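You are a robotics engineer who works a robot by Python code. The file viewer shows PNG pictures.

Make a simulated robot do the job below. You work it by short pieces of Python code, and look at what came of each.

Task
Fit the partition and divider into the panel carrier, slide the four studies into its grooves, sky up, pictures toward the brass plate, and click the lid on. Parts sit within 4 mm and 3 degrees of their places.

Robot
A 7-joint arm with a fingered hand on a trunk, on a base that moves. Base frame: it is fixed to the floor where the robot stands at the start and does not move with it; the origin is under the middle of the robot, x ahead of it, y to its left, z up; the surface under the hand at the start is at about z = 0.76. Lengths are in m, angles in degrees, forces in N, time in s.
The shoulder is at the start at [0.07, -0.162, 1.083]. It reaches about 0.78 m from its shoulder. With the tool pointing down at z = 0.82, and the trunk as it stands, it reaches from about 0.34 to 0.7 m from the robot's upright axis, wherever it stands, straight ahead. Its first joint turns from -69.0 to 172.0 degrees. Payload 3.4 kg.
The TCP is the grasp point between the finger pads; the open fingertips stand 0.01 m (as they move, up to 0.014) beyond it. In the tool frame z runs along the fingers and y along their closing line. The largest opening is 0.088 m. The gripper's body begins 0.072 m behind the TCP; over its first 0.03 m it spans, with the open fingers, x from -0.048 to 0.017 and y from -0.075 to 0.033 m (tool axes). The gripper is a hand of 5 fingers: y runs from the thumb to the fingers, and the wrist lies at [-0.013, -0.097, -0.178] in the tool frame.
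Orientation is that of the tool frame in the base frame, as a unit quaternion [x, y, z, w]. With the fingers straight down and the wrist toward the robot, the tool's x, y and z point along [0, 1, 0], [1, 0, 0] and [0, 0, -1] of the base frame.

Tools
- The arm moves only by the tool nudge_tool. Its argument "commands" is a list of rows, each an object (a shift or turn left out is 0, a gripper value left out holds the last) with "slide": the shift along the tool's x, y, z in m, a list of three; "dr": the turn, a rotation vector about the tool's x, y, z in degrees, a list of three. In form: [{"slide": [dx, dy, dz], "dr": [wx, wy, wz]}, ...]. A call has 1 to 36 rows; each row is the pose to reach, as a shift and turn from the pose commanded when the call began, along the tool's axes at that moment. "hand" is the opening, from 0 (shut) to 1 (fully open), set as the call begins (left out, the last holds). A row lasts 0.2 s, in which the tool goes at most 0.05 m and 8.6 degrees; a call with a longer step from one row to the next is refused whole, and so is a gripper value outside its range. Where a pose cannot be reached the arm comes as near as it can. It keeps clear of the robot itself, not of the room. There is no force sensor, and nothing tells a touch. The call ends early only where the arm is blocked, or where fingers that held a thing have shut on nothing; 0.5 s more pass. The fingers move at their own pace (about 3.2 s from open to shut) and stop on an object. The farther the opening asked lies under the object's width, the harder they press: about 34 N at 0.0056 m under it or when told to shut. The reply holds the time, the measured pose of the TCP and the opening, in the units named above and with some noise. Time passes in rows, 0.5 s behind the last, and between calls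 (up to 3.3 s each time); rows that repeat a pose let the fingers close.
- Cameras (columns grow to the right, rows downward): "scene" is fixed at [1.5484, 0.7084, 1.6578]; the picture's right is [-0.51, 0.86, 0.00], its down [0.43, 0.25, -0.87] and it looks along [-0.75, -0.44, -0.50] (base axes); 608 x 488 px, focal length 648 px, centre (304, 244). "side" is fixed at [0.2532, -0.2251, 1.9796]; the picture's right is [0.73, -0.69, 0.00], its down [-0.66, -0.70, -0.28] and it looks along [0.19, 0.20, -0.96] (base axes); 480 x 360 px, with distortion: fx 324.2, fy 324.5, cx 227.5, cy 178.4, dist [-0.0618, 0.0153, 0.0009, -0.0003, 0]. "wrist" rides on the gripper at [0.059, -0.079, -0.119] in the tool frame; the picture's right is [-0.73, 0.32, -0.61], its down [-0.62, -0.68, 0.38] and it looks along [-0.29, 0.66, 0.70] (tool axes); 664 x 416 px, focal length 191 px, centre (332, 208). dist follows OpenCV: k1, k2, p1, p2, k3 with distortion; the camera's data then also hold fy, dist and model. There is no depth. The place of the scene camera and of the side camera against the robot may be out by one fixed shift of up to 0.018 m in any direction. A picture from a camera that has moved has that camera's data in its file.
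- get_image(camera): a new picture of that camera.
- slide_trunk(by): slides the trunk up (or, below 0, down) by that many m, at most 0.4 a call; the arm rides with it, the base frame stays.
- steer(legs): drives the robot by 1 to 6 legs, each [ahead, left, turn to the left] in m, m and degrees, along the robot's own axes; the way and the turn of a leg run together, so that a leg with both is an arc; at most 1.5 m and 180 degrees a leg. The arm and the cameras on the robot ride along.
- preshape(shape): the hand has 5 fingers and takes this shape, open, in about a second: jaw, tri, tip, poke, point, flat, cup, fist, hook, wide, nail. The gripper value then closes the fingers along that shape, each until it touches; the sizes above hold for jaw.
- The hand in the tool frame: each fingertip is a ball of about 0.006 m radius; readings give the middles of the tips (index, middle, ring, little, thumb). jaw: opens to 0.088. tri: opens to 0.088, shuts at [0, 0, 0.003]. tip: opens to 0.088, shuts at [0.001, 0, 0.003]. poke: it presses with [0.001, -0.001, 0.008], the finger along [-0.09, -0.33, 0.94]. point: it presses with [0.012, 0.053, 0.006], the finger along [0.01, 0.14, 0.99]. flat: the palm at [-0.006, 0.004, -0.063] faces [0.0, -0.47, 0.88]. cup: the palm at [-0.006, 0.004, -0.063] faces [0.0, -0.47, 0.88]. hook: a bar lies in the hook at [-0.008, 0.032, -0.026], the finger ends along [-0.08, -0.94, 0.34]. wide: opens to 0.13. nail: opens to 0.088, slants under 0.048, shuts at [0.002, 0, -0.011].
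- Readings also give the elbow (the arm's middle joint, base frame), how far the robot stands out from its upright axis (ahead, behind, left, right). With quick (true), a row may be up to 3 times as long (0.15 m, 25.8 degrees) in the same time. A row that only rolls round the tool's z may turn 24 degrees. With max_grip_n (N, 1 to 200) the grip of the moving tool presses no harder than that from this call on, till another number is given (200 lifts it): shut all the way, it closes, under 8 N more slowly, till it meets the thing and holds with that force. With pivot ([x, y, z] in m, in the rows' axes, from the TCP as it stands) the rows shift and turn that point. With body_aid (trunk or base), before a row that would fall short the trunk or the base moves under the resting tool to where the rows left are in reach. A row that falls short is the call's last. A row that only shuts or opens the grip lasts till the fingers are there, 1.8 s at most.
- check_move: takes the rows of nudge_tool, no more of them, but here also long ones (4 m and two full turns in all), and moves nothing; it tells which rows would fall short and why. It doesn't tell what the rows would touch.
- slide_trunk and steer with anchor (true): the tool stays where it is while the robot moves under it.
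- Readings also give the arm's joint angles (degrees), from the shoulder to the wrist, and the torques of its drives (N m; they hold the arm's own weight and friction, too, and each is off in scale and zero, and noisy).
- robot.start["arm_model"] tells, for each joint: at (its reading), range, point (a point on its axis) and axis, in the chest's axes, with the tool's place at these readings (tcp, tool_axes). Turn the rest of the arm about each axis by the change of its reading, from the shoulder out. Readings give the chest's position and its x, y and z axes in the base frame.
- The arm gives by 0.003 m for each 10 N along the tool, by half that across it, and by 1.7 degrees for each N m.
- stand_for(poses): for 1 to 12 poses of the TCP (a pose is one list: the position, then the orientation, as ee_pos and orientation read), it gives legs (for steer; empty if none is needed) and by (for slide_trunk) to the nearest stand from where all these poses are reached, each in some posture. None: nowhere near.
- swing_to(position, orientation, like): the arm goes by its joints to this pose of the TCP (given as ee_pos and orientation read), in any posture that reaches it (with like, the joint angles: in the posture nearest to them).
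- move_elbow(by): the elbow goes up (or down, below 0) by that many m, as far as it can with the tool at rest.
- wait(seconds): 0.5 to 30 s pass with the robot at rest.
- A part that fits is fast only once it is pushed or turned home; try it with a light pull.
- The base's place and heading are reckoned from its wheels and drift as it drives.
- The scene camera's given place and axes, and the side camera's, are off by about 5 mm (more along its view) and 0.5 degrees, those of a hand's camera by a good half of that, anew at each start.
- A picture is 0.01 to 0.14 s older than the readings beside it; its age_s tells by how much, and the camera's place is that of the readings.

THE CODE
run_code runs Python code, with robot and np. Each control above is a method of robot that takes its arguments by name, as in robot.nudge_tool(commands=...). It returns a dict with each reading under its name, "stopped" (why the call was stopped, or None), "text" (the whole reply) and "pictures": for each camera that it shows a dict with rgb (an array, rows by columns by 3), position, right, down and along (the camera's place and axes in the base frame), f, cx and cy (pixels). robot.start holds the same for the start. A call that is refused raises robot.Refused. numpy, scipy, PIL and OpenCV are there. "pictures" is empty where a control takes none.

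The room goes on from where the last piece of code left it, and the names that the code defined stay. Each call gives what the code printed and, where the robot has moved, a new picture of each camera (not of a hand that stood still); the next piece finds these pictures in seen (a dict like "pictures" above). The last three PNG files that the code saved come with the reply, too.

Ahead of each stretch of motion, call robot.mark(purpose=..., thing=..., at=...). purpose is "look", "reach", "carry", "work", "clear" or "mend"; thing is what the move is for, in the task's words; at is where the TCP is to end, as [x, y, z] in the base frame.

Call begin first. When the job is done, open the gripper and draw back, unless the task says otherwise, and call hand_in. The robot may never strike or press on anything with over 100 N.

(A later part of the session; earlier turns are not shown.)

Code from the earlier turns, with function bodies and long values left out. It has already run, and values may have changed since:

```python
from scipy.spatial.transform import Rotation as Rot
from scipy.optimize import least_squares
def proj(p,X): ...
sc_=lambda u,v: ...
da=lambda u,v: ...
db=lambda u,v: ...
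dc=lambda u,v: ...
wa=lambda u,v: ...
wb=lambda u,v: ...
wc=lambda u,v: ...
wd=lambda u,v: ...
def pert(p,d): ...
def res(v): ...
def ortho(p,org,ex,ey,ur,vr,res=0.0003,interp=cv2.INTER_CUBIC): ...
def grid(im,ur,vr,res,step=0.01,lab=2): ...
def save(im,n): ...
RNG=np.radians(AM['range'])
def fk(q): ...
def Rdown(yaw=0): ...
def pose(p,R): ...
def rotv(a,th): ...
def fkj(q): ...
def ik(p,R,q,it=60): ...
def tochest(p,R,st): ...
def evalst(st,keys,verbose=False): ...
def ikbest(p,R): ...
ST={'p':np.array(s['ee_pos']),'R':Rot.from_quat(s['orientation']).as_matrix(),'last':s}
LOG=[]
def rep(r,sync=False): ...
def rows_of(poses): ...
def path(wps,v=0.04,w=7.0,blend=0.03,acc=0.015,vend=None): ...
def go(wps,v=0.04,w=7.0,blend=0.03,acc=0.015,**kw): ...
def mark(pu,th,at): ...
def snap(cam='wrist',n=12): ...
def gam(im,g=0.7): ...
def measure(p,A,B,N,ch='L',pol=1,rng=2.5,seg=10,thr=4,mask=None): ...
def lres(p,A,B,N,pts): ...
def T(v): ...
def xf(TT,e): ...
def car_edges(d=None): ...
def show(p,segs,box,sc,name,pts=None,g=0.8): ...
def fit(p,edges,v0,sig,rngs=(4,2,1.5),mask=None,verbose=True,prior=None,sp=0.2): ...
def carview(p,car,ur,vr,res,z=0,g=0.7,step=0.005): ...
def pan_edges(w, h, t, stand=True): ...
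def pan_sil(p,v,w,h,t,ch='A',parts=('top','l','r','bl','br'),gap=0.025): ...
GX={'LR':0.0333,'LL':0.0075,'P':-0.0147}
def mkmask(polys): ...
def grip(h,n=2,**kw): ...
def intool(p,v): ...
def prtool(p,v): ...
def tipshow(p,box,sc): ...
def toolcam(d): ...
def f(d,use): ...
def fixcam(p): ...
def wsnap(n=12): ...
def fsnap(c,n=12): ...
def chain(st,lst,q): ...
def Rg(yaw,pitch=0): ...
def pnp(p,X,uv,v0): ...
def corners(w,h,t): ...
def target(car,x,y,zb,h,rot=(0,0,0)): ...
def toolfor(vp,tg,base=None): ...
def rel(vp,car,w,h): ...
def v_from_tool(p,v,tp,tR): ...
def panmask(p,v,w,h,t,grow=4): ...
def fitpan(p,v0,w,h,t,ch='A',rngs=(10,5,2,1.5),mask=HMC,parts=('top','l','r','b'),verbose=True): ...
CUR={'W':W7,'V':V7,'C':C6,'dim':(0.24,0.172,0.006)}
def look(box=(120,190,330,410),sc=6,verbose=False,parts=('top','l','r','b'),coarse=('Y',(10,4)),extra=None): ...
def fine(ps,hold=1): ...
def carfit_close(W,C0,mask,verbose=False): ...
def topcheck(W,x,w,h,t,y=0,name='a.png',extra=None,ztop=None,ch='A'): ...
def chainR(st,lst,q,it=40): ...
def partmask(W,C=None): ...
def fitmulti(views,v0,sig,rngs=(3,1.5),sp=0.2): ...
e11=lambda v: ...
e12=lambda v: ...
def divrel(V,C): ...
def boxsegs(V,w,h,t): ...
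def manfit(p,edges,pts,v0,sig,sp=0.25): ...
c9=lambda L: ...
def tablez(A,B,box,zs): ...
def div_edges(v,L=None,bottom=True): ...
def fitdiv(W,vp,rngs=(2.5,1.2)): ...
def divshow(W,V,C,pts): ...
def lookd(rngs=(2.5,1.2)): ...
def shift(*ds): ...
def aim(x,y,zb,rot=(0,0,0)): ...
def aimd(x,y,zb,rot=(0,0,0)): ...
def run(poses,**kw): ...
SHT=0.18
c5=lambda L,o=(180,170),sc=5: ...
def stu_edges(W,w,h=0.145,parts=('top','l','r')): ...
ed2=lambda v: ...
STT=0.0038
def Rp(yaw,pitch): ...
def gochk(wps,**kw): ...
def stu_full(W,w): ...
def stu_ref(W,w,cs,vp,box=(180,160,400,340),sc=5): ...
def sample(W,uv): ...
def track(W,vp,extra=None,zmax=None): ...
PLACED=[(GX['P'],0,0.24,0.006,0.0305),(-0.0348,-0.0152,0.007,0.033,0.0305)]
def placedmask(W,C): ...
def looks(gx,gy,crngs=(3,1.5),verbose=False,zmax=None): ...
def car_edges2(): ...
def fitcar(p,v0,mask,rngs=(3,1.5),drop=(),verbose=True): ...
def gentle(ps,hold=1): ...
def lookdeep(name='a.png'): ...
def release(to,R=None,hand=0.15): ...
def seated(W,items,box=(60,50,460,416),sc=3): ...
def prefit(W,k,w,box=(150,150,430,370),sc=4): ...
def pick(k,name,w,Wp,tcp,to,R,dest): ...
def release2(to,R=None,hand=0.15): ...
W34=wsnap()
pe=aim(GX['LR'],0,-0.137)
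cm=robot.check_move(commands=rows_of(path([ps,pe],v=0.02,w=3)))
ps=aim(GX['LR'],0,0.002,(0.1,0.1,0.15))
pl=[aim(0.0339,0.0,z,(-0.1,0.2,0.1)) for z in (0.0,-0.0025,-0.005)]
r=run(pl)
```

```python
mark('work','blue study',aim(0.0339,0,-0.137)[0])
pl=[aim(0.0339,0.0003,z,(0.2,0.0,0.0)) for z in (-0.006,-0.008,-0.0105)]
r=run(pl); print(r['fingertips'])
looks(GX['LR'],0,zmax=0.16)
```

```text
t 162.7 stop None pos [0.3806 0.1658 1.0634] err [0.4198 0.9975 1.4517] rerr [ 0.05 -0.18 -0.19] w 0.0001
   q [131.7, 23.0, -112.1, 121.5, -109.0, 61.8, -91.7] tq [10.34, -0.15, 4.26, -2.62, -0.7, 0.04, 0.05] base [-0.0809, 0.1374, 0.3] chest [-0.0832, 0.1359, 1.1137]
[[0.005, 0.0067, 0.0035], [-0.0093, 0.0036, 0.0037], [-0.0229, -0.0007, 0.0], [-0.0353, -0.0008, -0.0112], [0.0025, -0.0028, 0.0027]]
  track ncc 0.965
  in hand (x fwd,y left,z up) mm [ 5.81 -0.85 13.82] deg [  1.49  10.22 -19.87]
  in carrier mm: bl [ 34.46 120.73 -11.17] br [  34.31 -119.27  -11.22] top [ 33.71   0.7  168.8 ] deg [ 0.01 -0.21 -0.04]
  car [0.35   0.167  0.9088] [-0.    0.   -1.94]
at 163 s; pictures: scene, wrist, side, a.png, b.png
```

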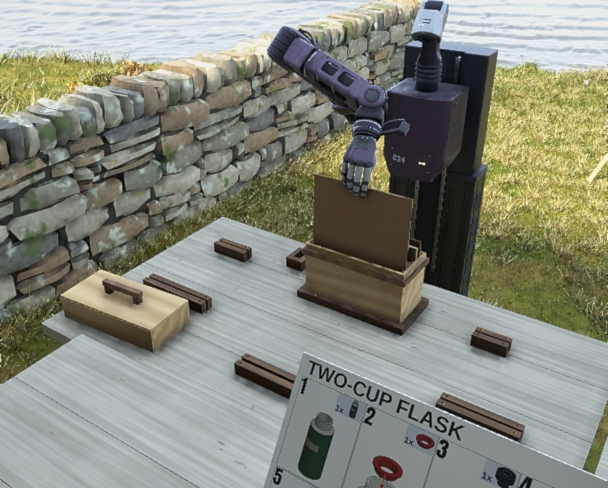

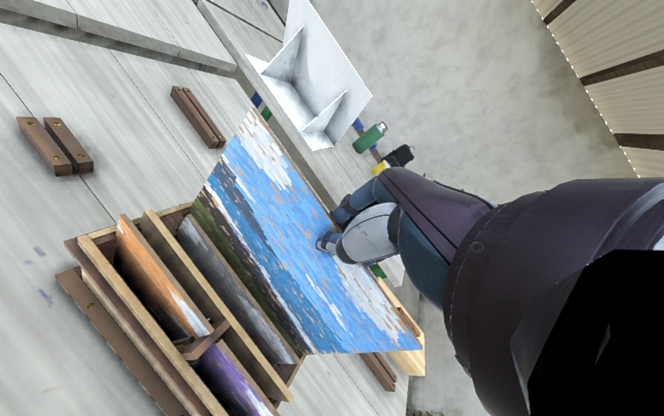

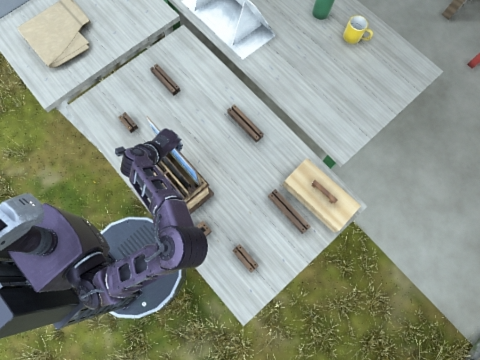

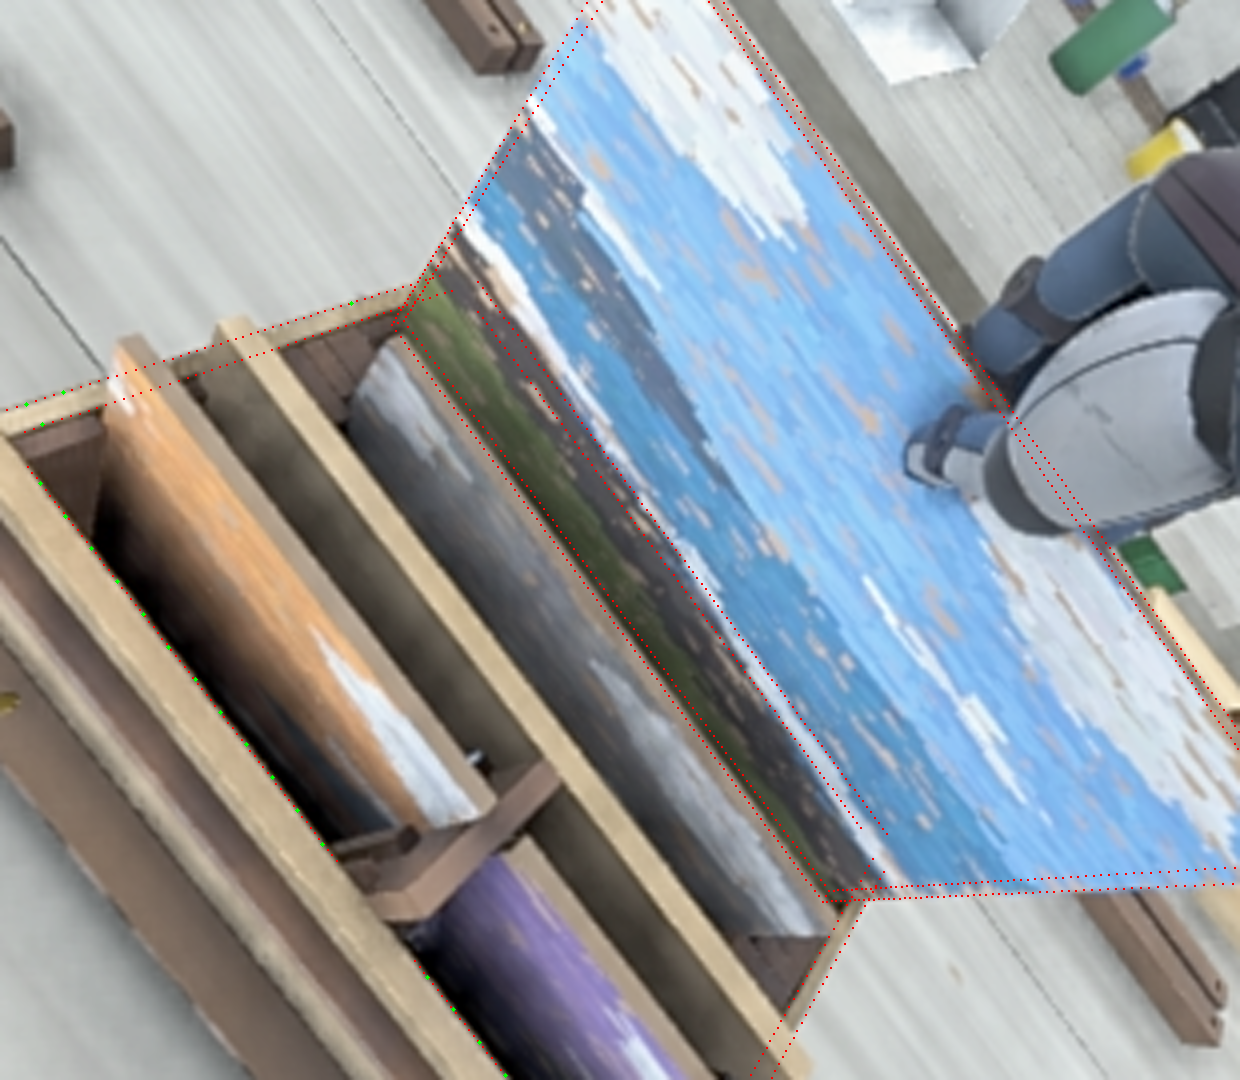

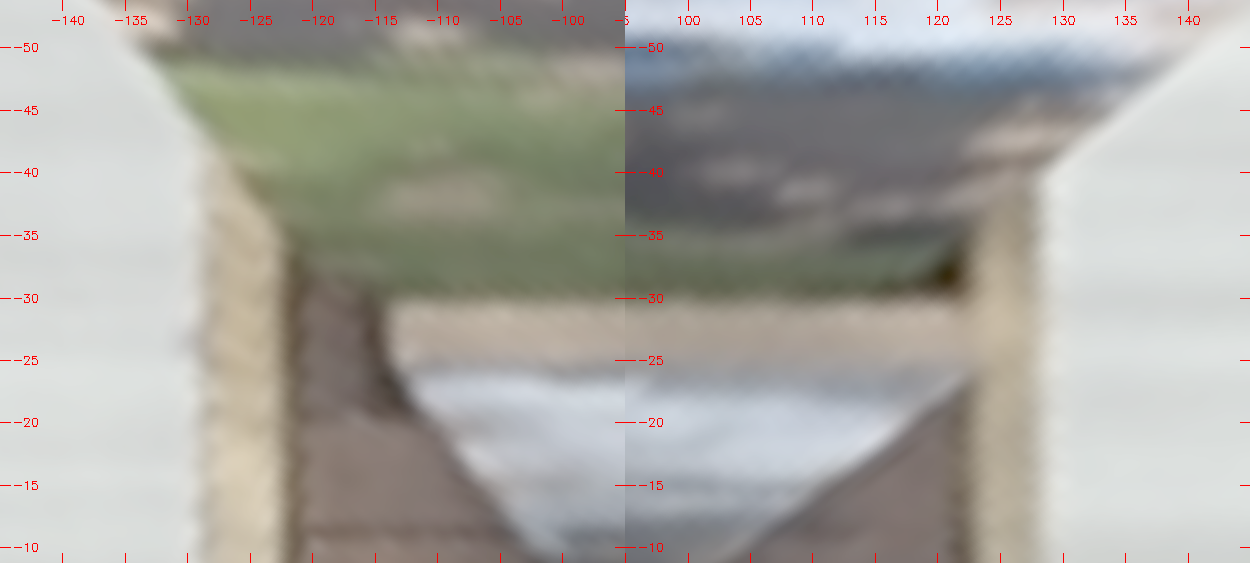

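```python
ps=aim(0.0339,0.0003,-0.1345); print(ps[0])
mark('work','blue study',ps[0])
r=gochk([ps],v=0.016,acc=0.004,w=2)
W=wsnap(); vp=v_from_tool(CUR['W'],CUR['V'],W['tp'],W['tR']); rel(vp,CUR['C'],0.24,SHT)
show(W,boxsegs(vp,0.24,SHT,STT),(120,80,460,416),3,'a.png'); print(r['fingertips'])
```

```text
[0.3803 0.1644 0.9387]
t 165.4 stop None pos [0.3793 0.1637 0.9397] err [-0.9945 -0.6852  1.0425] rerr [-0.19  0.07 -0.18] w 0.0001
   q [115.6, 19.7, -120.4, 126.0, -133.8, 64.9, -75.6] tq [11.24, 0.67, 4.53, -1.03, -0.68, 0.24, 0.05] base [-0.0809, 0.1374, 0.3] chest [-0.083, 0.1359, 1.1138]
  in carrier mm: bl [  32.39  118.34 -134.32] br [  32.33 -121.66 -133.46] top [33.18 -1.01 46.11] deg [-0.21  0.26 -0.02]
[[0.005, 0.0067, 0.0035], [-0.0079, 0.0038, 0.0029], [-0.0229, -0.0007, 0.0], [-0.0353, -0.0008, -0.0112], [0.0025, -0.0028, 0.0027]]
at 165 s; pictures: scene, wrist, side, a.png
```

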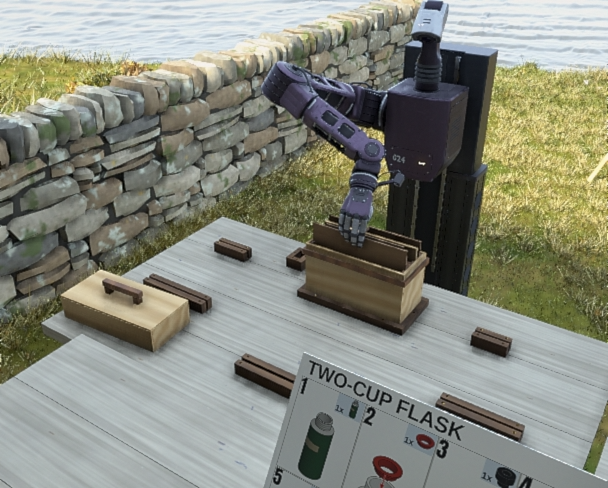

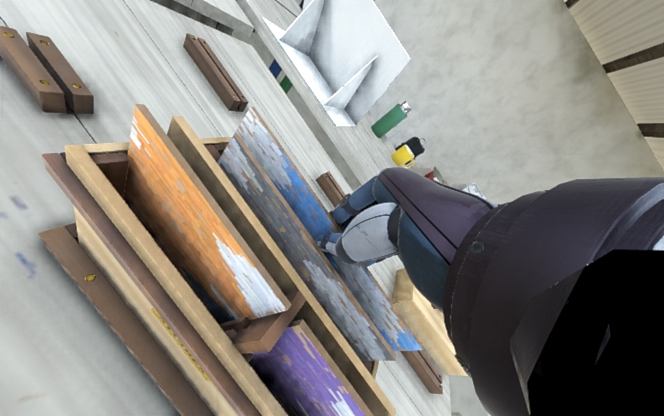

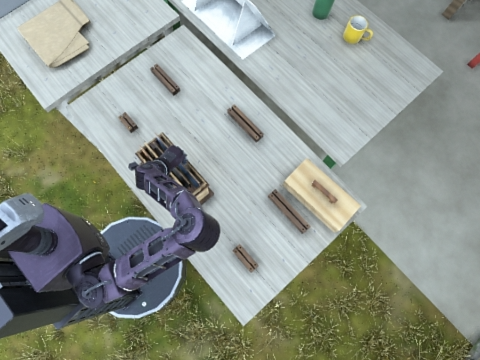

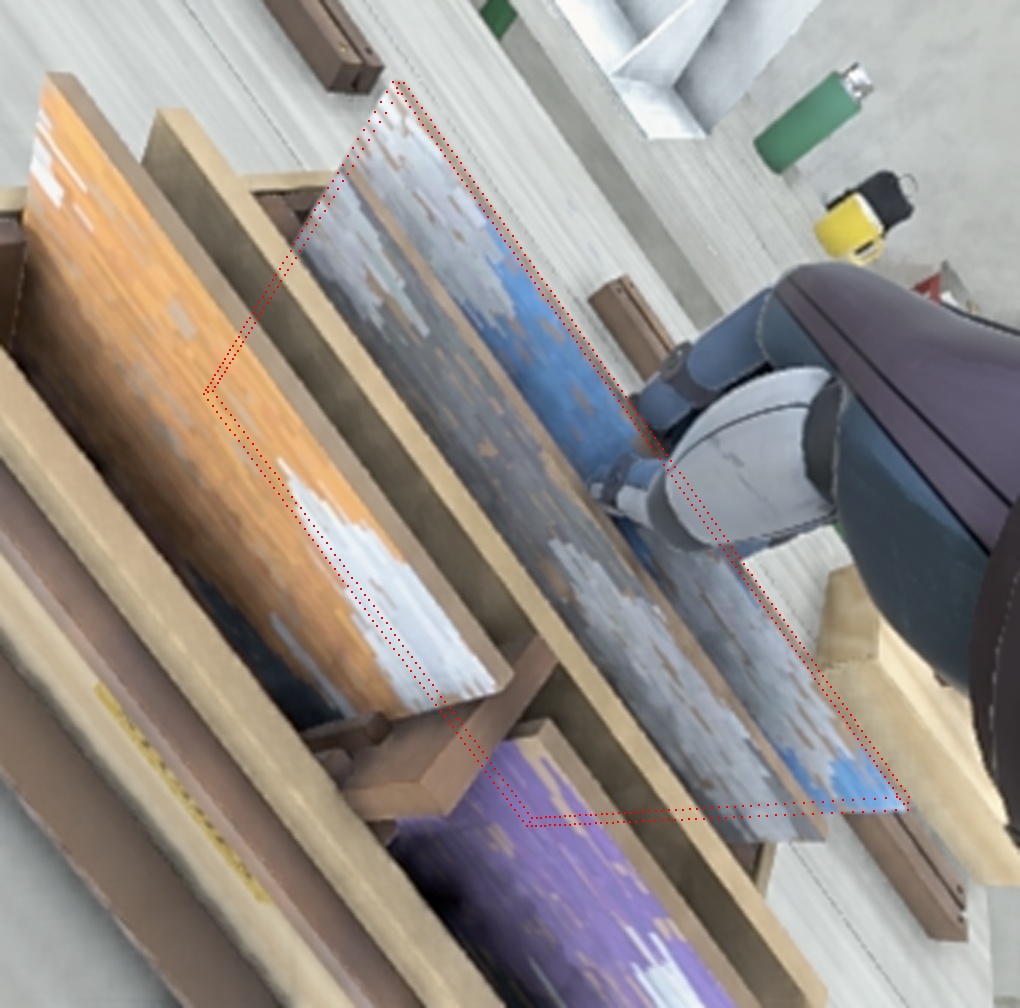

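```python
to=np.array([0.415,0.125,1.03]); mark('clear','blue study',to)
pl=shift((0.5,0,0),(1.5,0,0),(3.5,0,1),(4.5,0,5),(4.5,0,14))
p0,R0=ST['p'],ST['R']; ST['p'],ST['R']=pl[-1]
pl+=path([(pl[-1][0]+[0,0,0.025],None),(to,Rp(10,-7))],v=0.03,acc=0.02,blend=0.015); ST['p'],ST['R']=p0,R0
run(pl,hand=0.17)
PLACED.append((GX['LR'],0,0.24,STT,0.0384))
W36=wsnap(); seated(W36,PLACED,(0,100,440,416),3)
```

```text
t 168.9 stop None pos [0.4149 0.1252 1.031 ] err [-0.1  0.2  1. ] rerr [0.02 0.   0.24] w 0.0156
   q [127.4, 27.5, -117.3, 118.0, -111.2, 59.6, -90.8] tq [10.53, -1.08, 4.38, -2.25, -0.51, -0.02, 0.04] base [-0.0809, 0.1374, 0.3] chest [-0.0832, 0.1357, 1.114]
  car [0.3485 0.1672 0.9086] [-0.03  0.   -2.02]
at 169 s; pictures: scene, wrist, side, a.png
```

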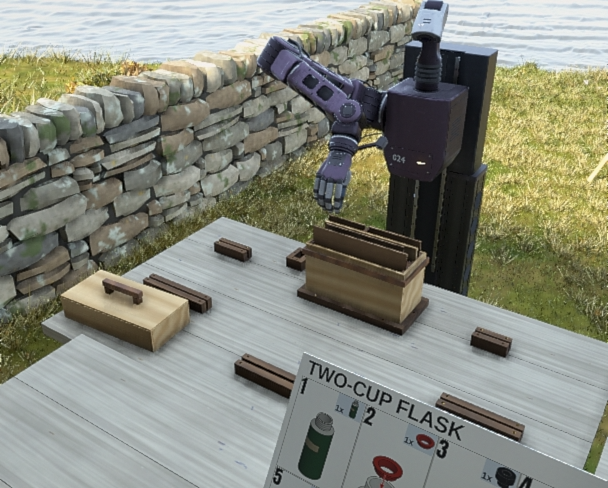

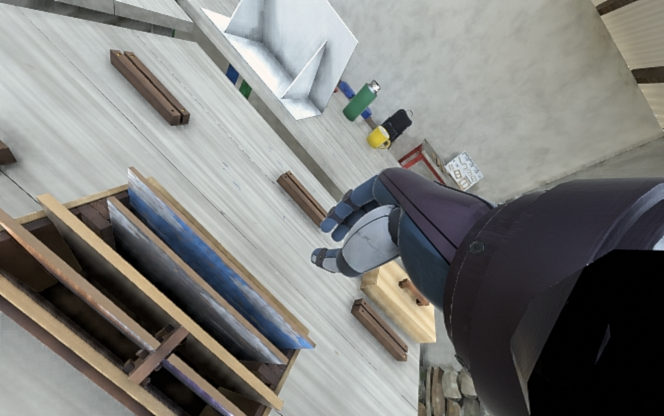

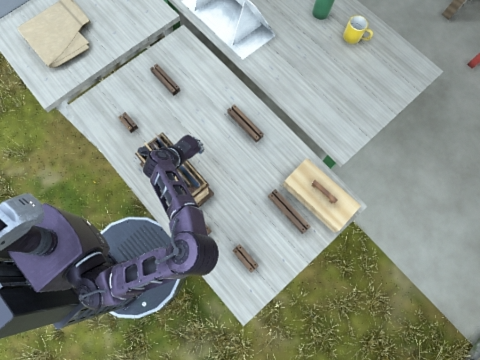

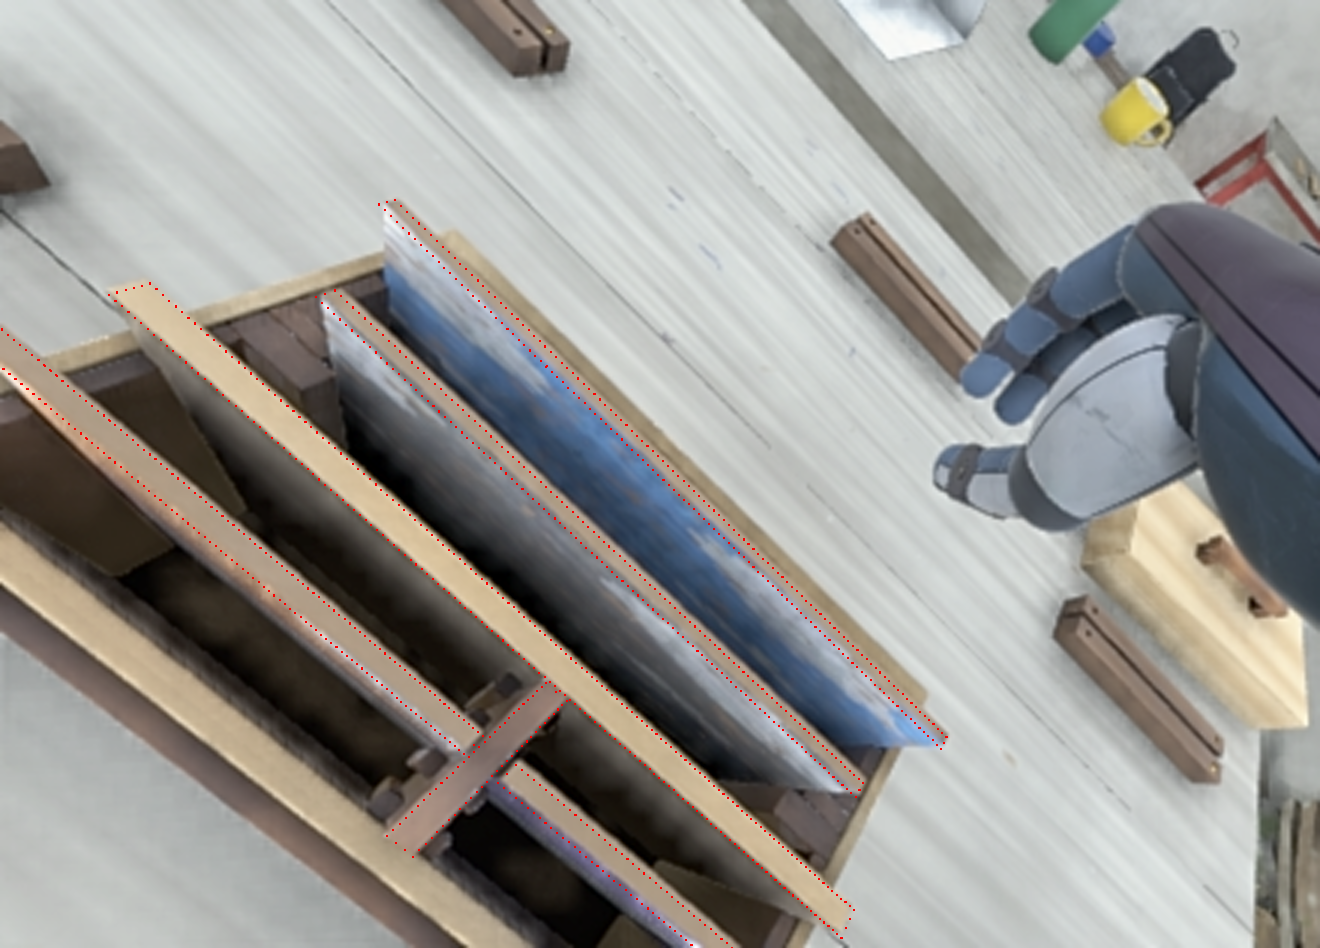

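```python
print(np.degrees(RNG)); print(ST['last']['text'])
S36=fsnap('S'); D36=fsnap('D')
show(S36,[],(50,255,200,360),8,'a.png'); show(D36,[],(275,150,370,240),10,'b.png'); show(W36,[],(345,250,450,355),10,'c.png')
```

```text
[[ -66.  170.]
 [ -23.  147.]
 [-147.  147.]
 [   2.  144.]
 [-164.  164.]
 [ -81.   81.]
 [-172.  172.]]
t: 168.9
ee_pos: [0.4149, 0.1252, 1.031]
orientation: [0.64, 0.766, 0.047, 0.039]
width: 0.0156
shape: jaw
fingertips: [[0.005, 0.0122, 0.0025], [-0.0089, 0.014, 0.0039], [-0.0238, 0.0141, 0.0003], [-0.0345, 0.016, -0.0091], [0.0008, -0.0144, 0.003]]
joint angles: [127.4, 27.5, -117.3, 118.0, -111.2, 59.6, -90.8]
joint torques: [10.53, -1.08, 4.38, -2.25, -0.51, -0.02, 0.04]
elbow: [0.2225, -0.1435, 1.276]
joints allow a turn about the tool's z of: [100.0, -50.0]
trunk travel left (down, up): [-0.599, 0.341]
robot x, y, heading: [-0.0809, 0.1374, 0.3]
stands out: [0.543, 0.261, 0.261, 0.352]
chest position: [-0.0832, 0.1357, 1.114]
chest axes: [[1.0, 0.0018, -0.0008], [-0.0018, 1.0, 0.0012], [0.0008, -0.0012, 1.0]]
at 169 s; pictures: a.png, b.png, c.png
```

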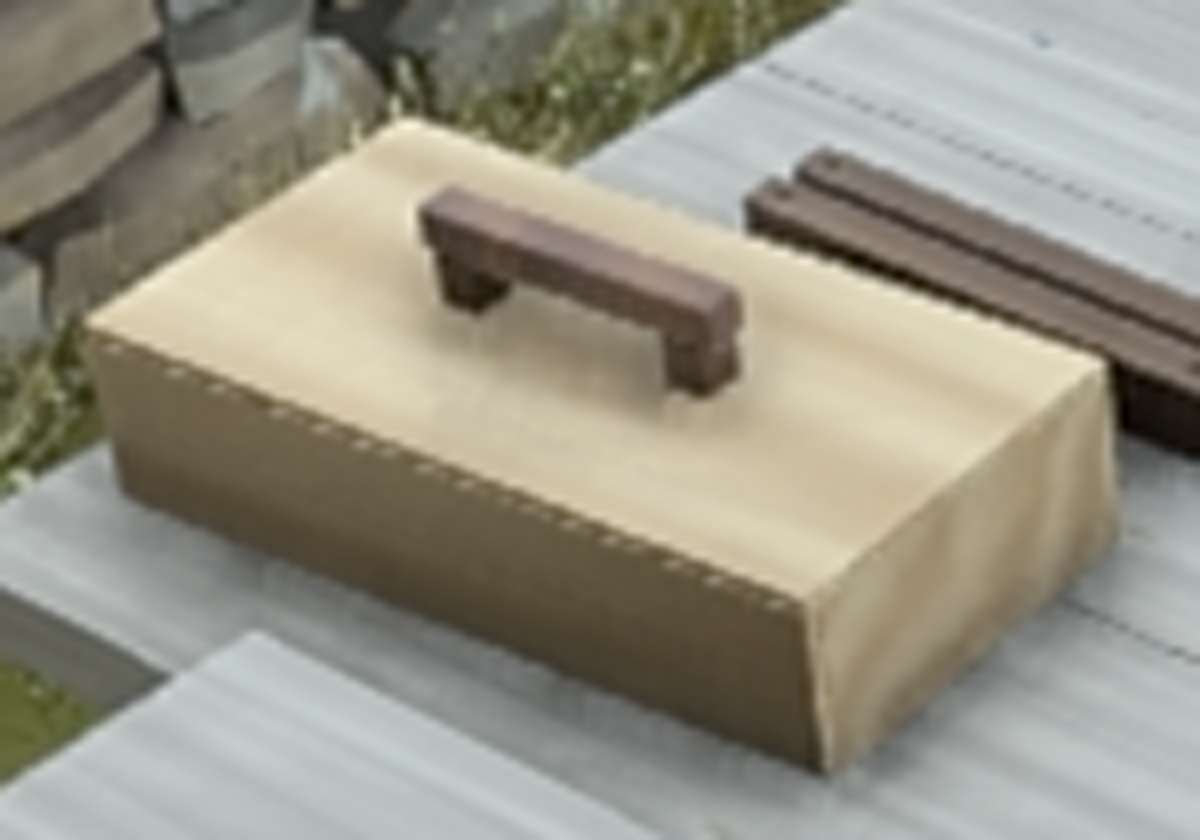

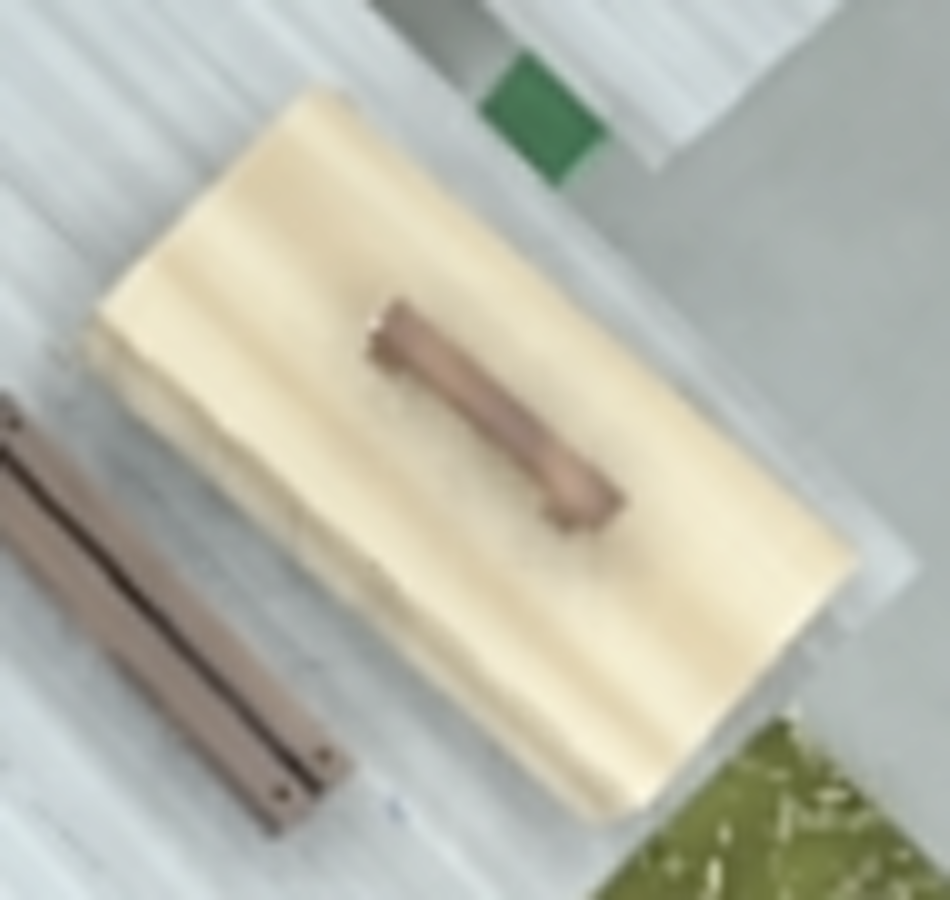

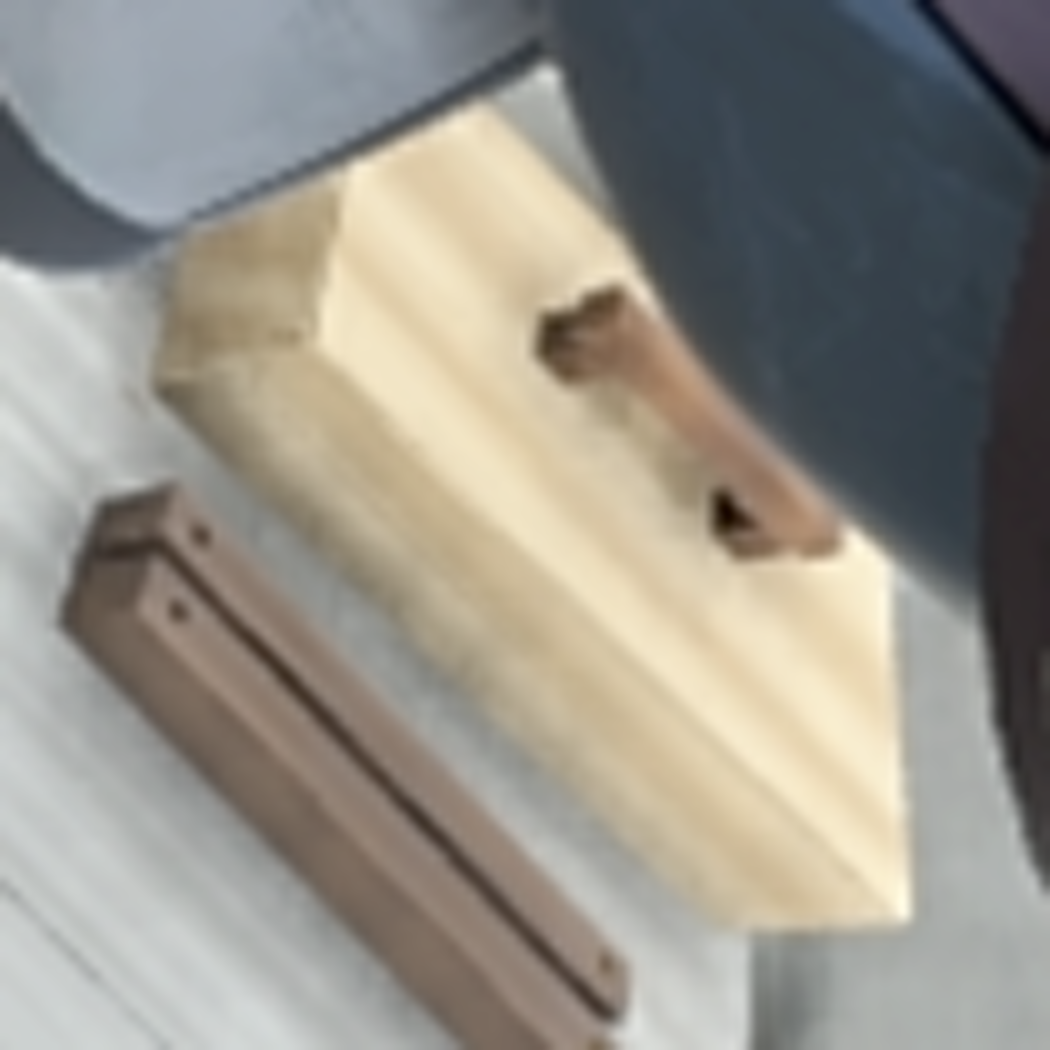

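```python
obs=[]
def add(p,o,sc,d):
    for k,uv in d.items(): obs.append((p,k,np.array(uv)/sc+o))
add(S36,(50,255),8,{('L',-1,-1,0):(410,114),('L',1,-1,0):(83,322),('L',1,1,0):(808,603),('L',-1,1,0):(1106,358),('L',1,1,1):(826,778),('L',1,-1,1):(122,494),('L',-1,1,1):(1117,530),
  ('H',-1,-1,0):(450,183),('H',1,-1,0):(416,207),('H',1,1,0):(708,314),('H',-1,1,0):(740,288),('H',1,-1,1):(422,243),('H',-1,1,1):(745,326)})
add(D36,(275,150),10,{('L',1,1,0):(322,78),('L',-1,1,0):(95,312),('L',1,-1,0):(863,562),('L',-1,-1,0):(640,810)})
add(W36,(345,250),10,{('L',-1,1,0):(315,342),('L',-1,1,1):(152,385),('L',-1,-1,0):(912,922),('L',1,-1,0):(890,565),('L',-1,-1,1):(722,930)})
add(W34,(120,100),4,{('L',1,1,0):(605,252),('H',1,1,0):(727,396)})
def lp(z,k):
    a,b,h,ha,hb,hz,ht=z[4:]
    q=np.array([k[1]*a,k[2]*b,-k[3]*h]) if k[0]=='L' else np.array([k[1]*ha,k[2]*hb,hz-k[3]*ht])
    return z[:3]+Rot.from_euler('z',z[3]).apply(q)
f=lambda z:np.r_[np.concatenate([proj(p,lp(z,k))[0]-uv for p,k,uv in obs]),(z[2]-z[6]-0.7633)*1000]
o=least_squares(f,[.704,-.262,.821,.03,.0635,.133,.057,.008,.053,.033,.012],x_scale=0.01); print(o.x, np.degrees(o.x[3]), o.fun.round(1)); LZ=o.x
```

```text
[ 0.7035 -0.2632  0.8209  0.0304  0.063   0.1334  0.0583  0.0068  0.0542  0.0317  0.0123] 1.7400307173216085 [-0.4  0.3  0.2 -0.6 -0.5 -0.4 -0.3  0.9  0.2 -0.5 -0.2 -1.3  0.3  0.4  0.1  0.1  0.1 -0.1 -0.1 -0.1  0.1  0.1  0.1 -0.   0.1  0.  -0.6  0.7  0.3 -0.2 -0.6
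  0.4  0.5 -0.   0.1 -0.3  0.1  0.  -0.1  1.1 -0.5 -3.4  0.3  0.9  0.1 -0.2 -0.  -0.2 -0.7]
at 169 s; pictures: none, as the robot has not moved
```

```python
qn=np.radians(ST['last']['joint angles'])
G=np.array([0.7035,-0.263,0.846])
lst=[([0.6,-0.1,0.98],Rp(5,-5)),(G,Rp(4,-5)),(G+[0,0,0.05],Rp(4,-5)),([0.52,-0.03,1.04],Rp(6,-5)),([0.35,0.167,1.045],Rp(0,-2)),([0.35,0.167,0.97],Rp(0,-2)),([0.35,0.167,0.97],Rp(8,-5)),([0.35,0.167,0.97],Rp(18,-10)),([0.35,0.167,0.97],Rp(3,-10))]
res=[]
for bx,by,hd in [(-0.03,0,0),(-0.04,-0.05,0),(-0.045,-0.1,0),(-0.07,0,15),(-0.08,-0.05,15),(-0.085,-0.1,15),(-0.08,0.03,25),(-0.1,-0.03,25),(-0.11,-0.1,25),(-0.08,0.06,40),(-0.12,-0.02,40),(-0.081,0.137,55)]:
    for tr in (-0.03,0.03):
        ms,qs=chainR((bx,by,hd,tr),lst,qn); print(bx,by,hd,tr,ms,qs[1],qs[6])
qq=lambda p,R:[float(x) for x in np.r_[p,Rot.from_matrix(R).as_quat()]]
print(robot.stand_for(poses=[qq(*l) for l in lst])['text'])
```

```text
-0.03 0 0 -0.03 [26, -54, -48, 21, 15, 11, 14, 17, 10] [  86.   25.  -90.   27.  -89.   44. -172.] [ 140.   -9. -111.  111.  -93.   62.  -66.]
-0.03 0 0 0.03 [28, -106, -59, 23, 12, 8, 10, 13, 5] [  79.   20.  -83.   16.  -88.   39. -172.] [ 132.  -13. -114.  114. -104.   63.  -56.]
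-0.04 -0.05 0 -0.03 [26, -23, -18, 22, 6, 3, 6, 10, 3] [  87.   19.  -94.   25.  -89.   43. -172.] [ 137.  -17. -109.   98.  -90.   64.  -71.]
-0.04 -0.05 0 0.03 [28, -63, -28, 23, 4, 1, 4, 7, -2] [  80.   13.  -88.   13.  -88.   38. -172.] [ 128.  -19. -112.  101. -101.   66.  -63.]
-0.045 -0.1 0 -0.03 [25, 2, 2, 21, -32, -41, -16, 2, -41] [  87.   13.  -97.   24.  -90.   43. -170.] [ 132.  -23. -107.   84.  -89.   68.  -77.]
-0.045 -0.1 0 0.03 [27, -19, 0, 23, -38, -53, -31, 0, -59] [  80.    7.  -92.   10.  -88.   38. -172.] [ 122.  -23. -109.   87. -101.   70.  -70.]
-0.07 0 15 -0.03 [22, -115, -104, 15, 14, 17, 18, 19, 16] [  84.   37.  -81.   16.  -87.   46. -172.] [ 139.    5. -122.  116.  -95.   63.  -65.]
-0.07 0 15 0.03 [26, -147, -119, 17, 16, 17, 17, 17, 15] [  76.   41.  -82.   26.  -89.   38. -172.] [ 131.    2. -125.  118. -106.   64.  -54.]
-0.08 -0.05 15 -0.03 [23, -72, -62, 17, 13, 15, 17, 20, 15] [  85.   33.  -87.   18.  -88.   44. -172.] [ 136.   -3. -121.  104.  -92.   64.  -69.]
-0.08 -0.05 15 0.03 [26, -76, -78, 19, 15, 15, 17, 18, 14] [  78.   29.  -84.    9.  -83.   39. -172.] [ 128.   -5. -123.  106. -102.   64.  -60.]
-0.085 -0.1 15 -0.03 [23, -26, -18, 18, 10, 10, 13, 17, 9] [  86.   29.  -93.   20.  -89.   43. -172.] [ 132.  -10. -119.   91.  -89.   65.  -75.]
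-0.085 -0.1 15 0.03 [25, -16, -33, 19, 10, 9, 12, 15, 8] [  79.   24.  -89.   10.  -84.   38. -172.] [ 124.  -11. -121.   93.  -99.   66.  -66.]
-0.08 0.03 25 -0.03 [17, -152, -147, 7, 11, 13, 14, 11, 13] [  83.   51.  -77.   13.  -83.   47. -172.] [ 142.   20. -129.  127. -100.   67.  -62.]
-0.08 0.03 25 0.03 [23, -168, -149, 10, 13, 14, 14, 9, 12] [  74.   48.  -70.    9.  -80.   42. -172.] [ 134.   18. -132.  130. -111.   67.  -51.]
-0.1 -0.03 25 -0.03 [19, -129, -111, 12, 12, 14, 16, 17, 14] [  83.   49.  -84.   23.  -88.   44. -172.] [ 137.   12. -127.  113.  -96.   65.  -67.]
-0.1 -0.03 25 0.03 [24, -136, -111, -1045, -1156, -1070, -891, -1147, -1064] [  76.   49.  -83.   24.  -85.   37. -172.] [ 170.  -23.  -45.    2.  -51.   81. -172.]
-0.11 -0.1 25 -0.03 [20, -50, -60, 14, 10, 13, 15, 18, 13] [  85.   37.  -87.   11.  -86.   44. -172.] [ 132.    1. -126.   96.  -92.   66.  -73.]
-0.11 -0.1 25 0.03 [24, -41, -40, -935, -1017, -1253, -1272, -1187, -1221] [  77.   35.  -87.    9.  -81.   38. -172.] [ 170.  -22.   -4.    2.   -2.   81. -140.]
-0.08 0.06 40 -0.03 [6, -199, -184, -93, 0, 3, 2, -26, 0] [  76.   72.  -68.   11.  -77.   50. -172.] [ 151.   45. -139.  142. -103.   79.  -61.]
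-0.08 0.06 40 0.03 [17, -186, -222, 27, 3, 2, -11, -54, -23] [  58.   72.  -62.   16.  -67.   43. -172.] [ -35.  142.   31.  144. -117.   72.  -47.]
-0.12 -0.02 40 -0.03 [11, -167, -110, -9, 5, 7, 8, 8, 6] [  81.   71.  -89.   27.  -77.   42. -172.] [ 141.   33. -135.  123. -102.   73.  -66.]
-0.12 -0.02 40 0.03 [19, -194, -112, 0, 7, 8, 8, 7, 6] [  65.   68.  -75.   24.  -76.   37. -170.] [ 132.   33. -137.  126. -112.   73.  -57.]
-0.081 0.137 55 -0.03 [5, -306, -281, -988, -866, -964, -970, -996, -1100] [  73.   94.  -98.    2.  -29.   58. -172.] [ 170.  -23.  -77.    2.  -40.   81. -172.]
-0.081 0.137 55 0.03 [9, -345, -312, -1146, -1261, -1234, -1225, -1225, -1223] [ 113.  101. -136.   15.  -32.   41. -172.] [ -66.  -23. -135.    2.  -67.   81. -172.]
legs: [[0.15, -0.15, 0.0]]
by: -0.1
at 169 s; pictures: scene, wrist, side
```

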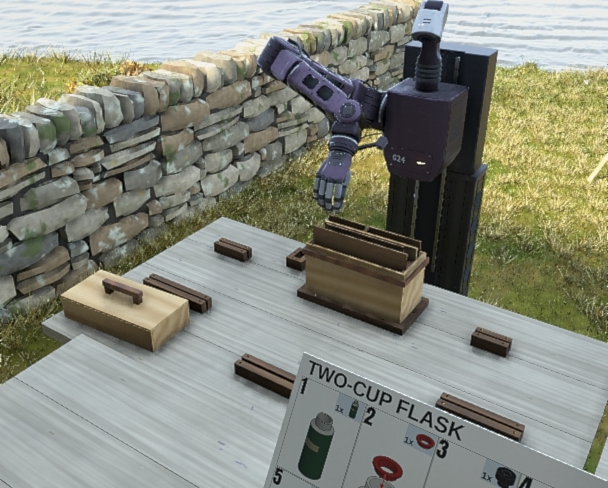

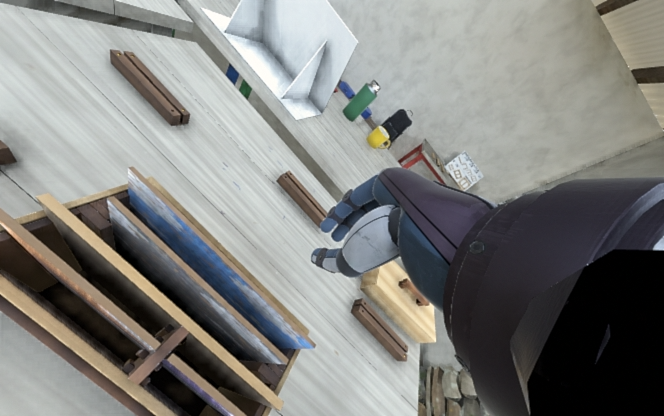

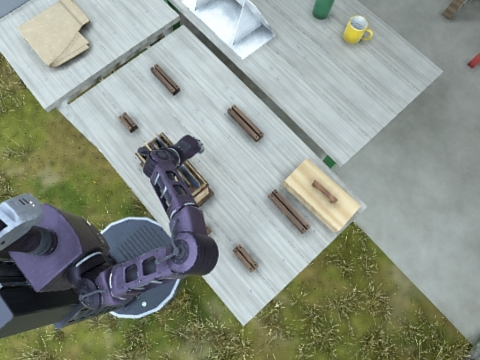

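```python
res=[]
for bx in (0.0,0.03,0.06):
  for by in (-0.06,-0.03,0,0.03):
    for hd in (0,10):
      for tr in (-0.05,0.03):
        ms,qs=chainR((bx,by,hd,tr),lst,qn,it=30); res.append((min(ms),bx,by,hd,tr,ms,qs[1],qs[6]))
res.sort(key=lambda x:-x[0])
for x in res[:16]: print(*x)
for st in [(0.05,0,0,0.03),(0.05,-0.03,0,0.03),(0.07,0,0,0.03),(0.05,-0.06,0,0.03)]:
    print(st,*chainR(st,lst[:4],qn))
print([(l['t'],l['robot x, y, heading']) for i,l in enumerate(LOG) if i==0 or l['robot x, y, heading']!=LOG[i-1]['robot x, y, heading']])
show(D36,[],(0,80,320,360),4,'a.png')
```

```text
12 0.0 0 10 -0.05 [19, 15, 12, 15, 12, 16, 17, 18, 15] [  97.   54. -107.   64.  -96.   41. -157.] [ 147.   -2. -113.  120.  -87.   64.  -60.]
11 0.0 -0.03 10 -0.05 [19, 22, 19, 16, 11, 14, 16, 19, 12] [  98.   52. -109.   67. -100.   42. -150.] [ 146.   -7. -112.  113.  -85.   64.  -62.]
11 0.06 0.03 0 -0.05 [21, 20, 17, 17, 11, 14, 16, 11, 12] [  99.   51. -109.   75. -100.   41. -152.] [ 152.   -7. -101.  126.  -85.   64.  -55.]
10 0.03 -0.03 10 -0.05 [18, 30, 26, 15, 10, 12, 14, 17, 10] [ 100.   57. -109.   79. -107.   44. -142.] [ 149.   -9. -109.  116.  -83.   65.  -58.]
10 0.03 0 10 -0.05 [17, 23, 19, 13, 10, 15, 16, 15, 14] [  99.   60. -109.   76. -103.   42. -149.] [ 150.   -4. -109.  123.  -84.   65.  -56.]
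9 0.0 0 10 0.03 [22, 16, 15, 16, 16, 13, 14, 14, 9] [  87.   51. -108.   59.  -98.   32. -156.] [ 137.   -9. -118.  124. -102.   64.  -44.]
9 0.03 0 0 -0.05 [23, 19, 16, 19, 11, 11, 13, 15, 9] [  97.   43. -109.   67.  -98.   41. -153.] [ 148.  -10. -104.  117.  -86.   64.  -61.]
9 0.03 0.03 0 -0.05 [23, 11, 9, 18, 12, 15, 18, 14, 14] [  96.   45. -106.   63.  -94.   41. -161.] [ 149.   -5. -105.  124.  -88.   63.  -59.]
9 0.03 0.03 10 -0.05 [16, 15, 12, 12, 10, 15, 15, 9, 14] [  99.   62. -108.   72.  -98.   41. -157.] [ 151.    1. -110.  129.  -86.   64.  -54.]
9 0.06 0 10 -0.05 [15, 29, 25, 12, 9, 14, 15, 13, 12] [ 101.   65. -109.   86. -109.   45. -143.] [ 152.   -6. -105.  125.  -82.   66.  -52.]
8 0.0 -0.06 10 -0.05 [20, 28, 25, 16, 10, 9, 11, 14, 8] [  98.   49. -109.   69. -104.   43. -144.] [ 145.  -12. -111.  106.  -83.   65.  -64.]
8 0.06 -0.03 10 -0.05 [16, 35, 29, 14, 8, 11, 13, 15, 9] [ 101.   63. -110.   89. -113.   46. -136.] [ 151.  -10. -105.  118.  -80.   66.  -55.]
8 0.06 0 0 -0.05 [21, 28, 24, 18, 10, 10, 11, 14, 8] [ 100.   49. -110.   78. -105.   42. -144.] [ 151.  -12. -100.  120.  -83.   65.  -57.]
6 0.0 -0.03 0 -0.05 [24, 16, 13, 20, 10, 7, 9, 12, 6] [  95.   35. -107.   56.  -94.   41. -156.] [ 145.  -14. -106.  107.  -86.   64.  -67.]
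6 0.0 -0.03 10 0.03 [22, 25, 23, 17, 13, 9, 10, 12, 6] [  88.   49. -109.   63. -105.   33. -147.] [ 136.  -13. -117.  117.  -99.   65.  -48.]
6 0.0 0 0 -0.05 [24, 8, 6, 20, 13, 11, 14, 17, 10] [  94.   36. -104.   52.  -91.   42. -164.] [ 145.   -9. -107.  114.  -88.   63.  -65.]
(0.05, 0, 0, 0.03) [23, 29, 27, 20] [array([ 116.,   40., -117.,  111., -117.,   58., -103.]), array([  88.,   45., -108.,   71., -110.,   34., -143.]), array([  94.,   47., -107.,   74., -106.,   40., -145.]), array([ 134.,   29., -120.,  123., -106.,   61.,  -87.])]
(0.05, -0.03, 0, 0.03) [23, 37, 33, 21] [array([ 116.,   34., -118.,  109., -117.,   58.,  -98.]), array([  88.,   43., -108.,   73., -115.,   36., -135.]), array([  94.,   45., -107.,   76., -111.,   41., -139.]), array([ 134.,   23., -120.,  121., -105.,   60.,  -84.])]
(0.07, 0, 0, 0.03) [22, 35, 31, 16] [array([ 117.,   41., -118.,  116., -119.,   59.,  -99.]), array([  88.,   49., -108.,   78., -116.,   35., -137.]), array([  94.,   51., -106.,   81., -111.,   41., -141.]), array([ 136.,   29., -120.,  128., -106.,   62.,  -83.])]
(0.05, -0.06, 0, 0.03) [23, 39, 38, 21] [array([ 117.,   28., -119.,  108., -116.,   58.,  -94.]), array([  88.,   40., -108.,   75., -120.,   38., -129.]), array([  94.,   42., -107.,   78., -114.,   43., -133.]), array([ 134.,   17., -119.,  117., -103.,   60.,  -81.])]
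[(3.0, [-0.003, 0.0009, -0.3]), (4.5, [0.0726, 0.0679, -0.3]), (6.5, [0.0727, 0.068, -0.3]), (15.1, [-0.0789, 0.0681, -0.1]), (17.3, [-0.079, 0.0681, -0.1]), (36.7, [-0.0592, -0.0569, 0.1]), (37.6, [-0.0592, -0.057, 0.1]), (68.0, [-0.1063, 0.3609, -0.3]), (69.0, [-0.1063, 0.361, -0.3]), (80.3, [-0.141, 0.062, -0.1]), (124.9, [-0.011, 0.4352, 0.1]), (136.3, [-0.0809, 0.1374, 0.3])]
at 169 s; pictures: a.png
```

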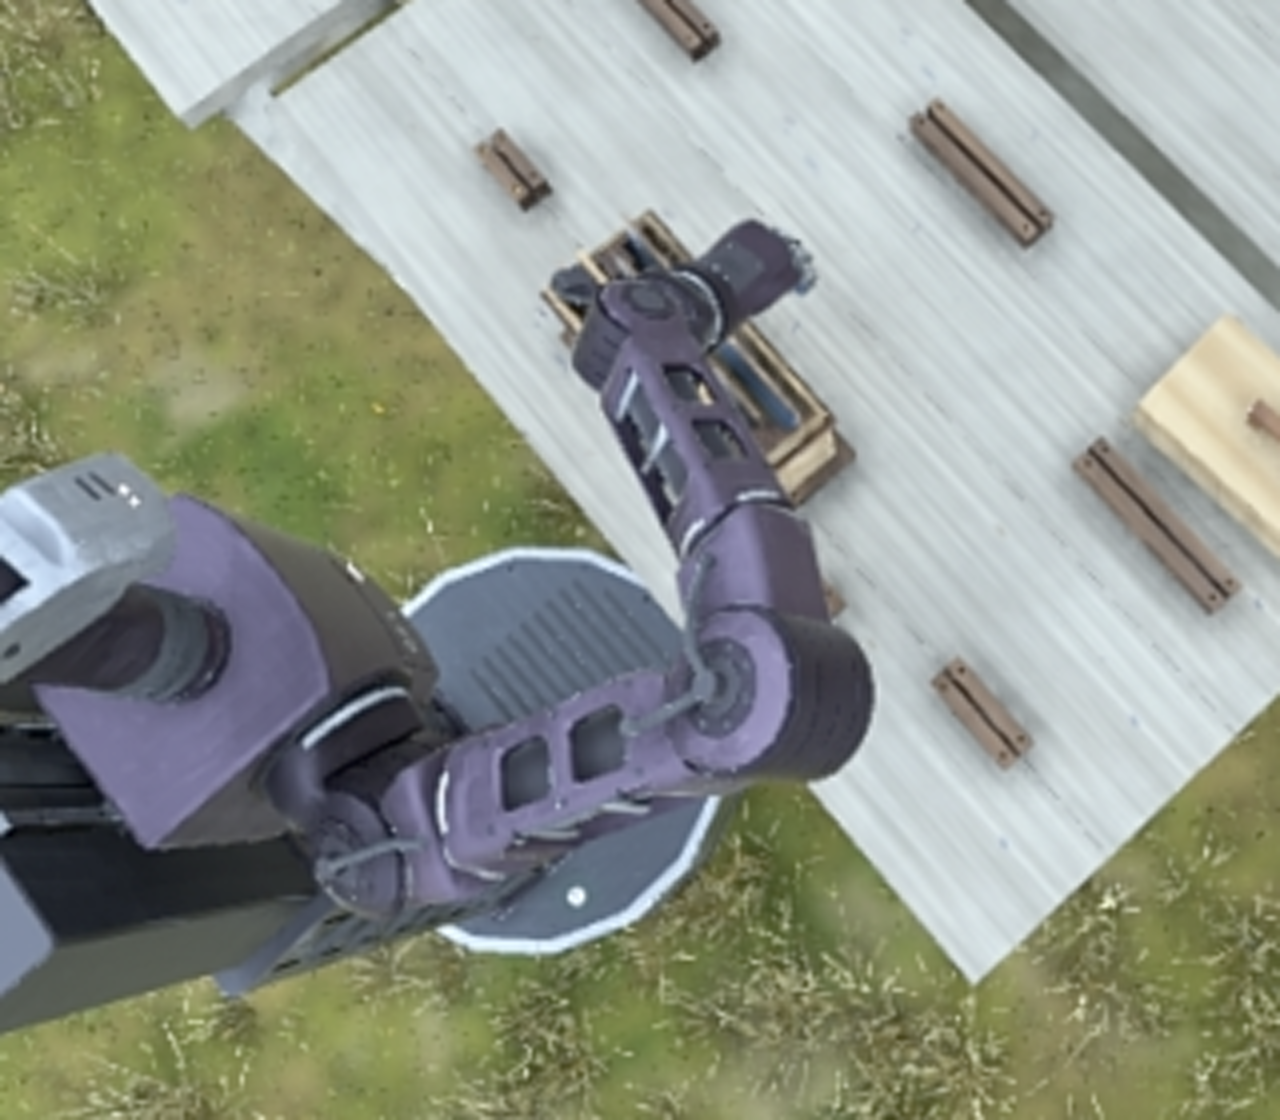

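```python
ms,qs=chainR((0.0,-0.008,12,0.03),lst,qn); print(ms,qs[1],qs[6]); assert min(ms)>=8
mark('reach','lid',G)
d=Rot.from_euler('z',-6.15,degrees=True).apply([0.081,-0.1454,0])
r=rep(robot.steer(legs=[[float(d[0]),float(d[1]),11.7]]),sync=True); assert not r['stopped']
pre=G+[0,0,0.04]
r=gochk([(G+[-0.015,0.025,0.075],Rp(3,-5)),(pre,Rp(3,-5))],v=0.045,acc=0.015,hand=0.45)
W37=wsnap()
def lidsegs(v,z=None):
    a,b,h,ha,hb,hz,ht=(LZ if z is None else z)[4:]; t,R=T(v)
    return boxsegs(v[:6],2*b,h,2*a)+boxsegs(np.r_[t+R[:,2]*hz,v[3:6]],2*hb,ht,2*ha)
LV=np.r_[LZ[:3],0,0,LZ[3]]
show(W37,lidsegs(LV),(130,90,450,400),4,'a.png')
```

```text
[21, 20, 18, 15, 16, 13, 14, 15, 9] [  87.   54. -107.   62. -102.   32. -152.] [ 137.   -9. -119.  124. -101.   64.  -44.]
t 170.9 stop None pos [0.4892 0.0805 1.0308] err [ 74.2 -44.5   0.8] rerr [ 0.12  0.07 11.9 ] w 0.0156
   q [127.3, 27.4, -117.3, 117.9, -111.3, 59.5, -90.8] tq [10.64, -0.71, 4.2, -2.08, -0.51, -0.02, 0.0] base [-0.0059, -0.012, 11.5] chest [-0.0011, -0.0093, 1.1129]
Traceback (most recent call last):
  File "code104", line 6, in <module>
    r=gochk([(G+[-0.015,0.025,0.075],Rp(3,-5)),(pre,Rp(3,-5))],v=0.045,acc=0.015,hand=0.45)
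  File "code61", line 8, in gochk
    return run(pl,**kw)
  File "code57", line 7, in run
    assert min(p[2] for p,R in poses)>=ZMIN[0], 'too low'
           ^^^^^^^^^^^^^^^^^^^^^^^^^^^^^^^^^^^
AssertionError: too low
at 171 s; pictures: scene, wrist, side
```

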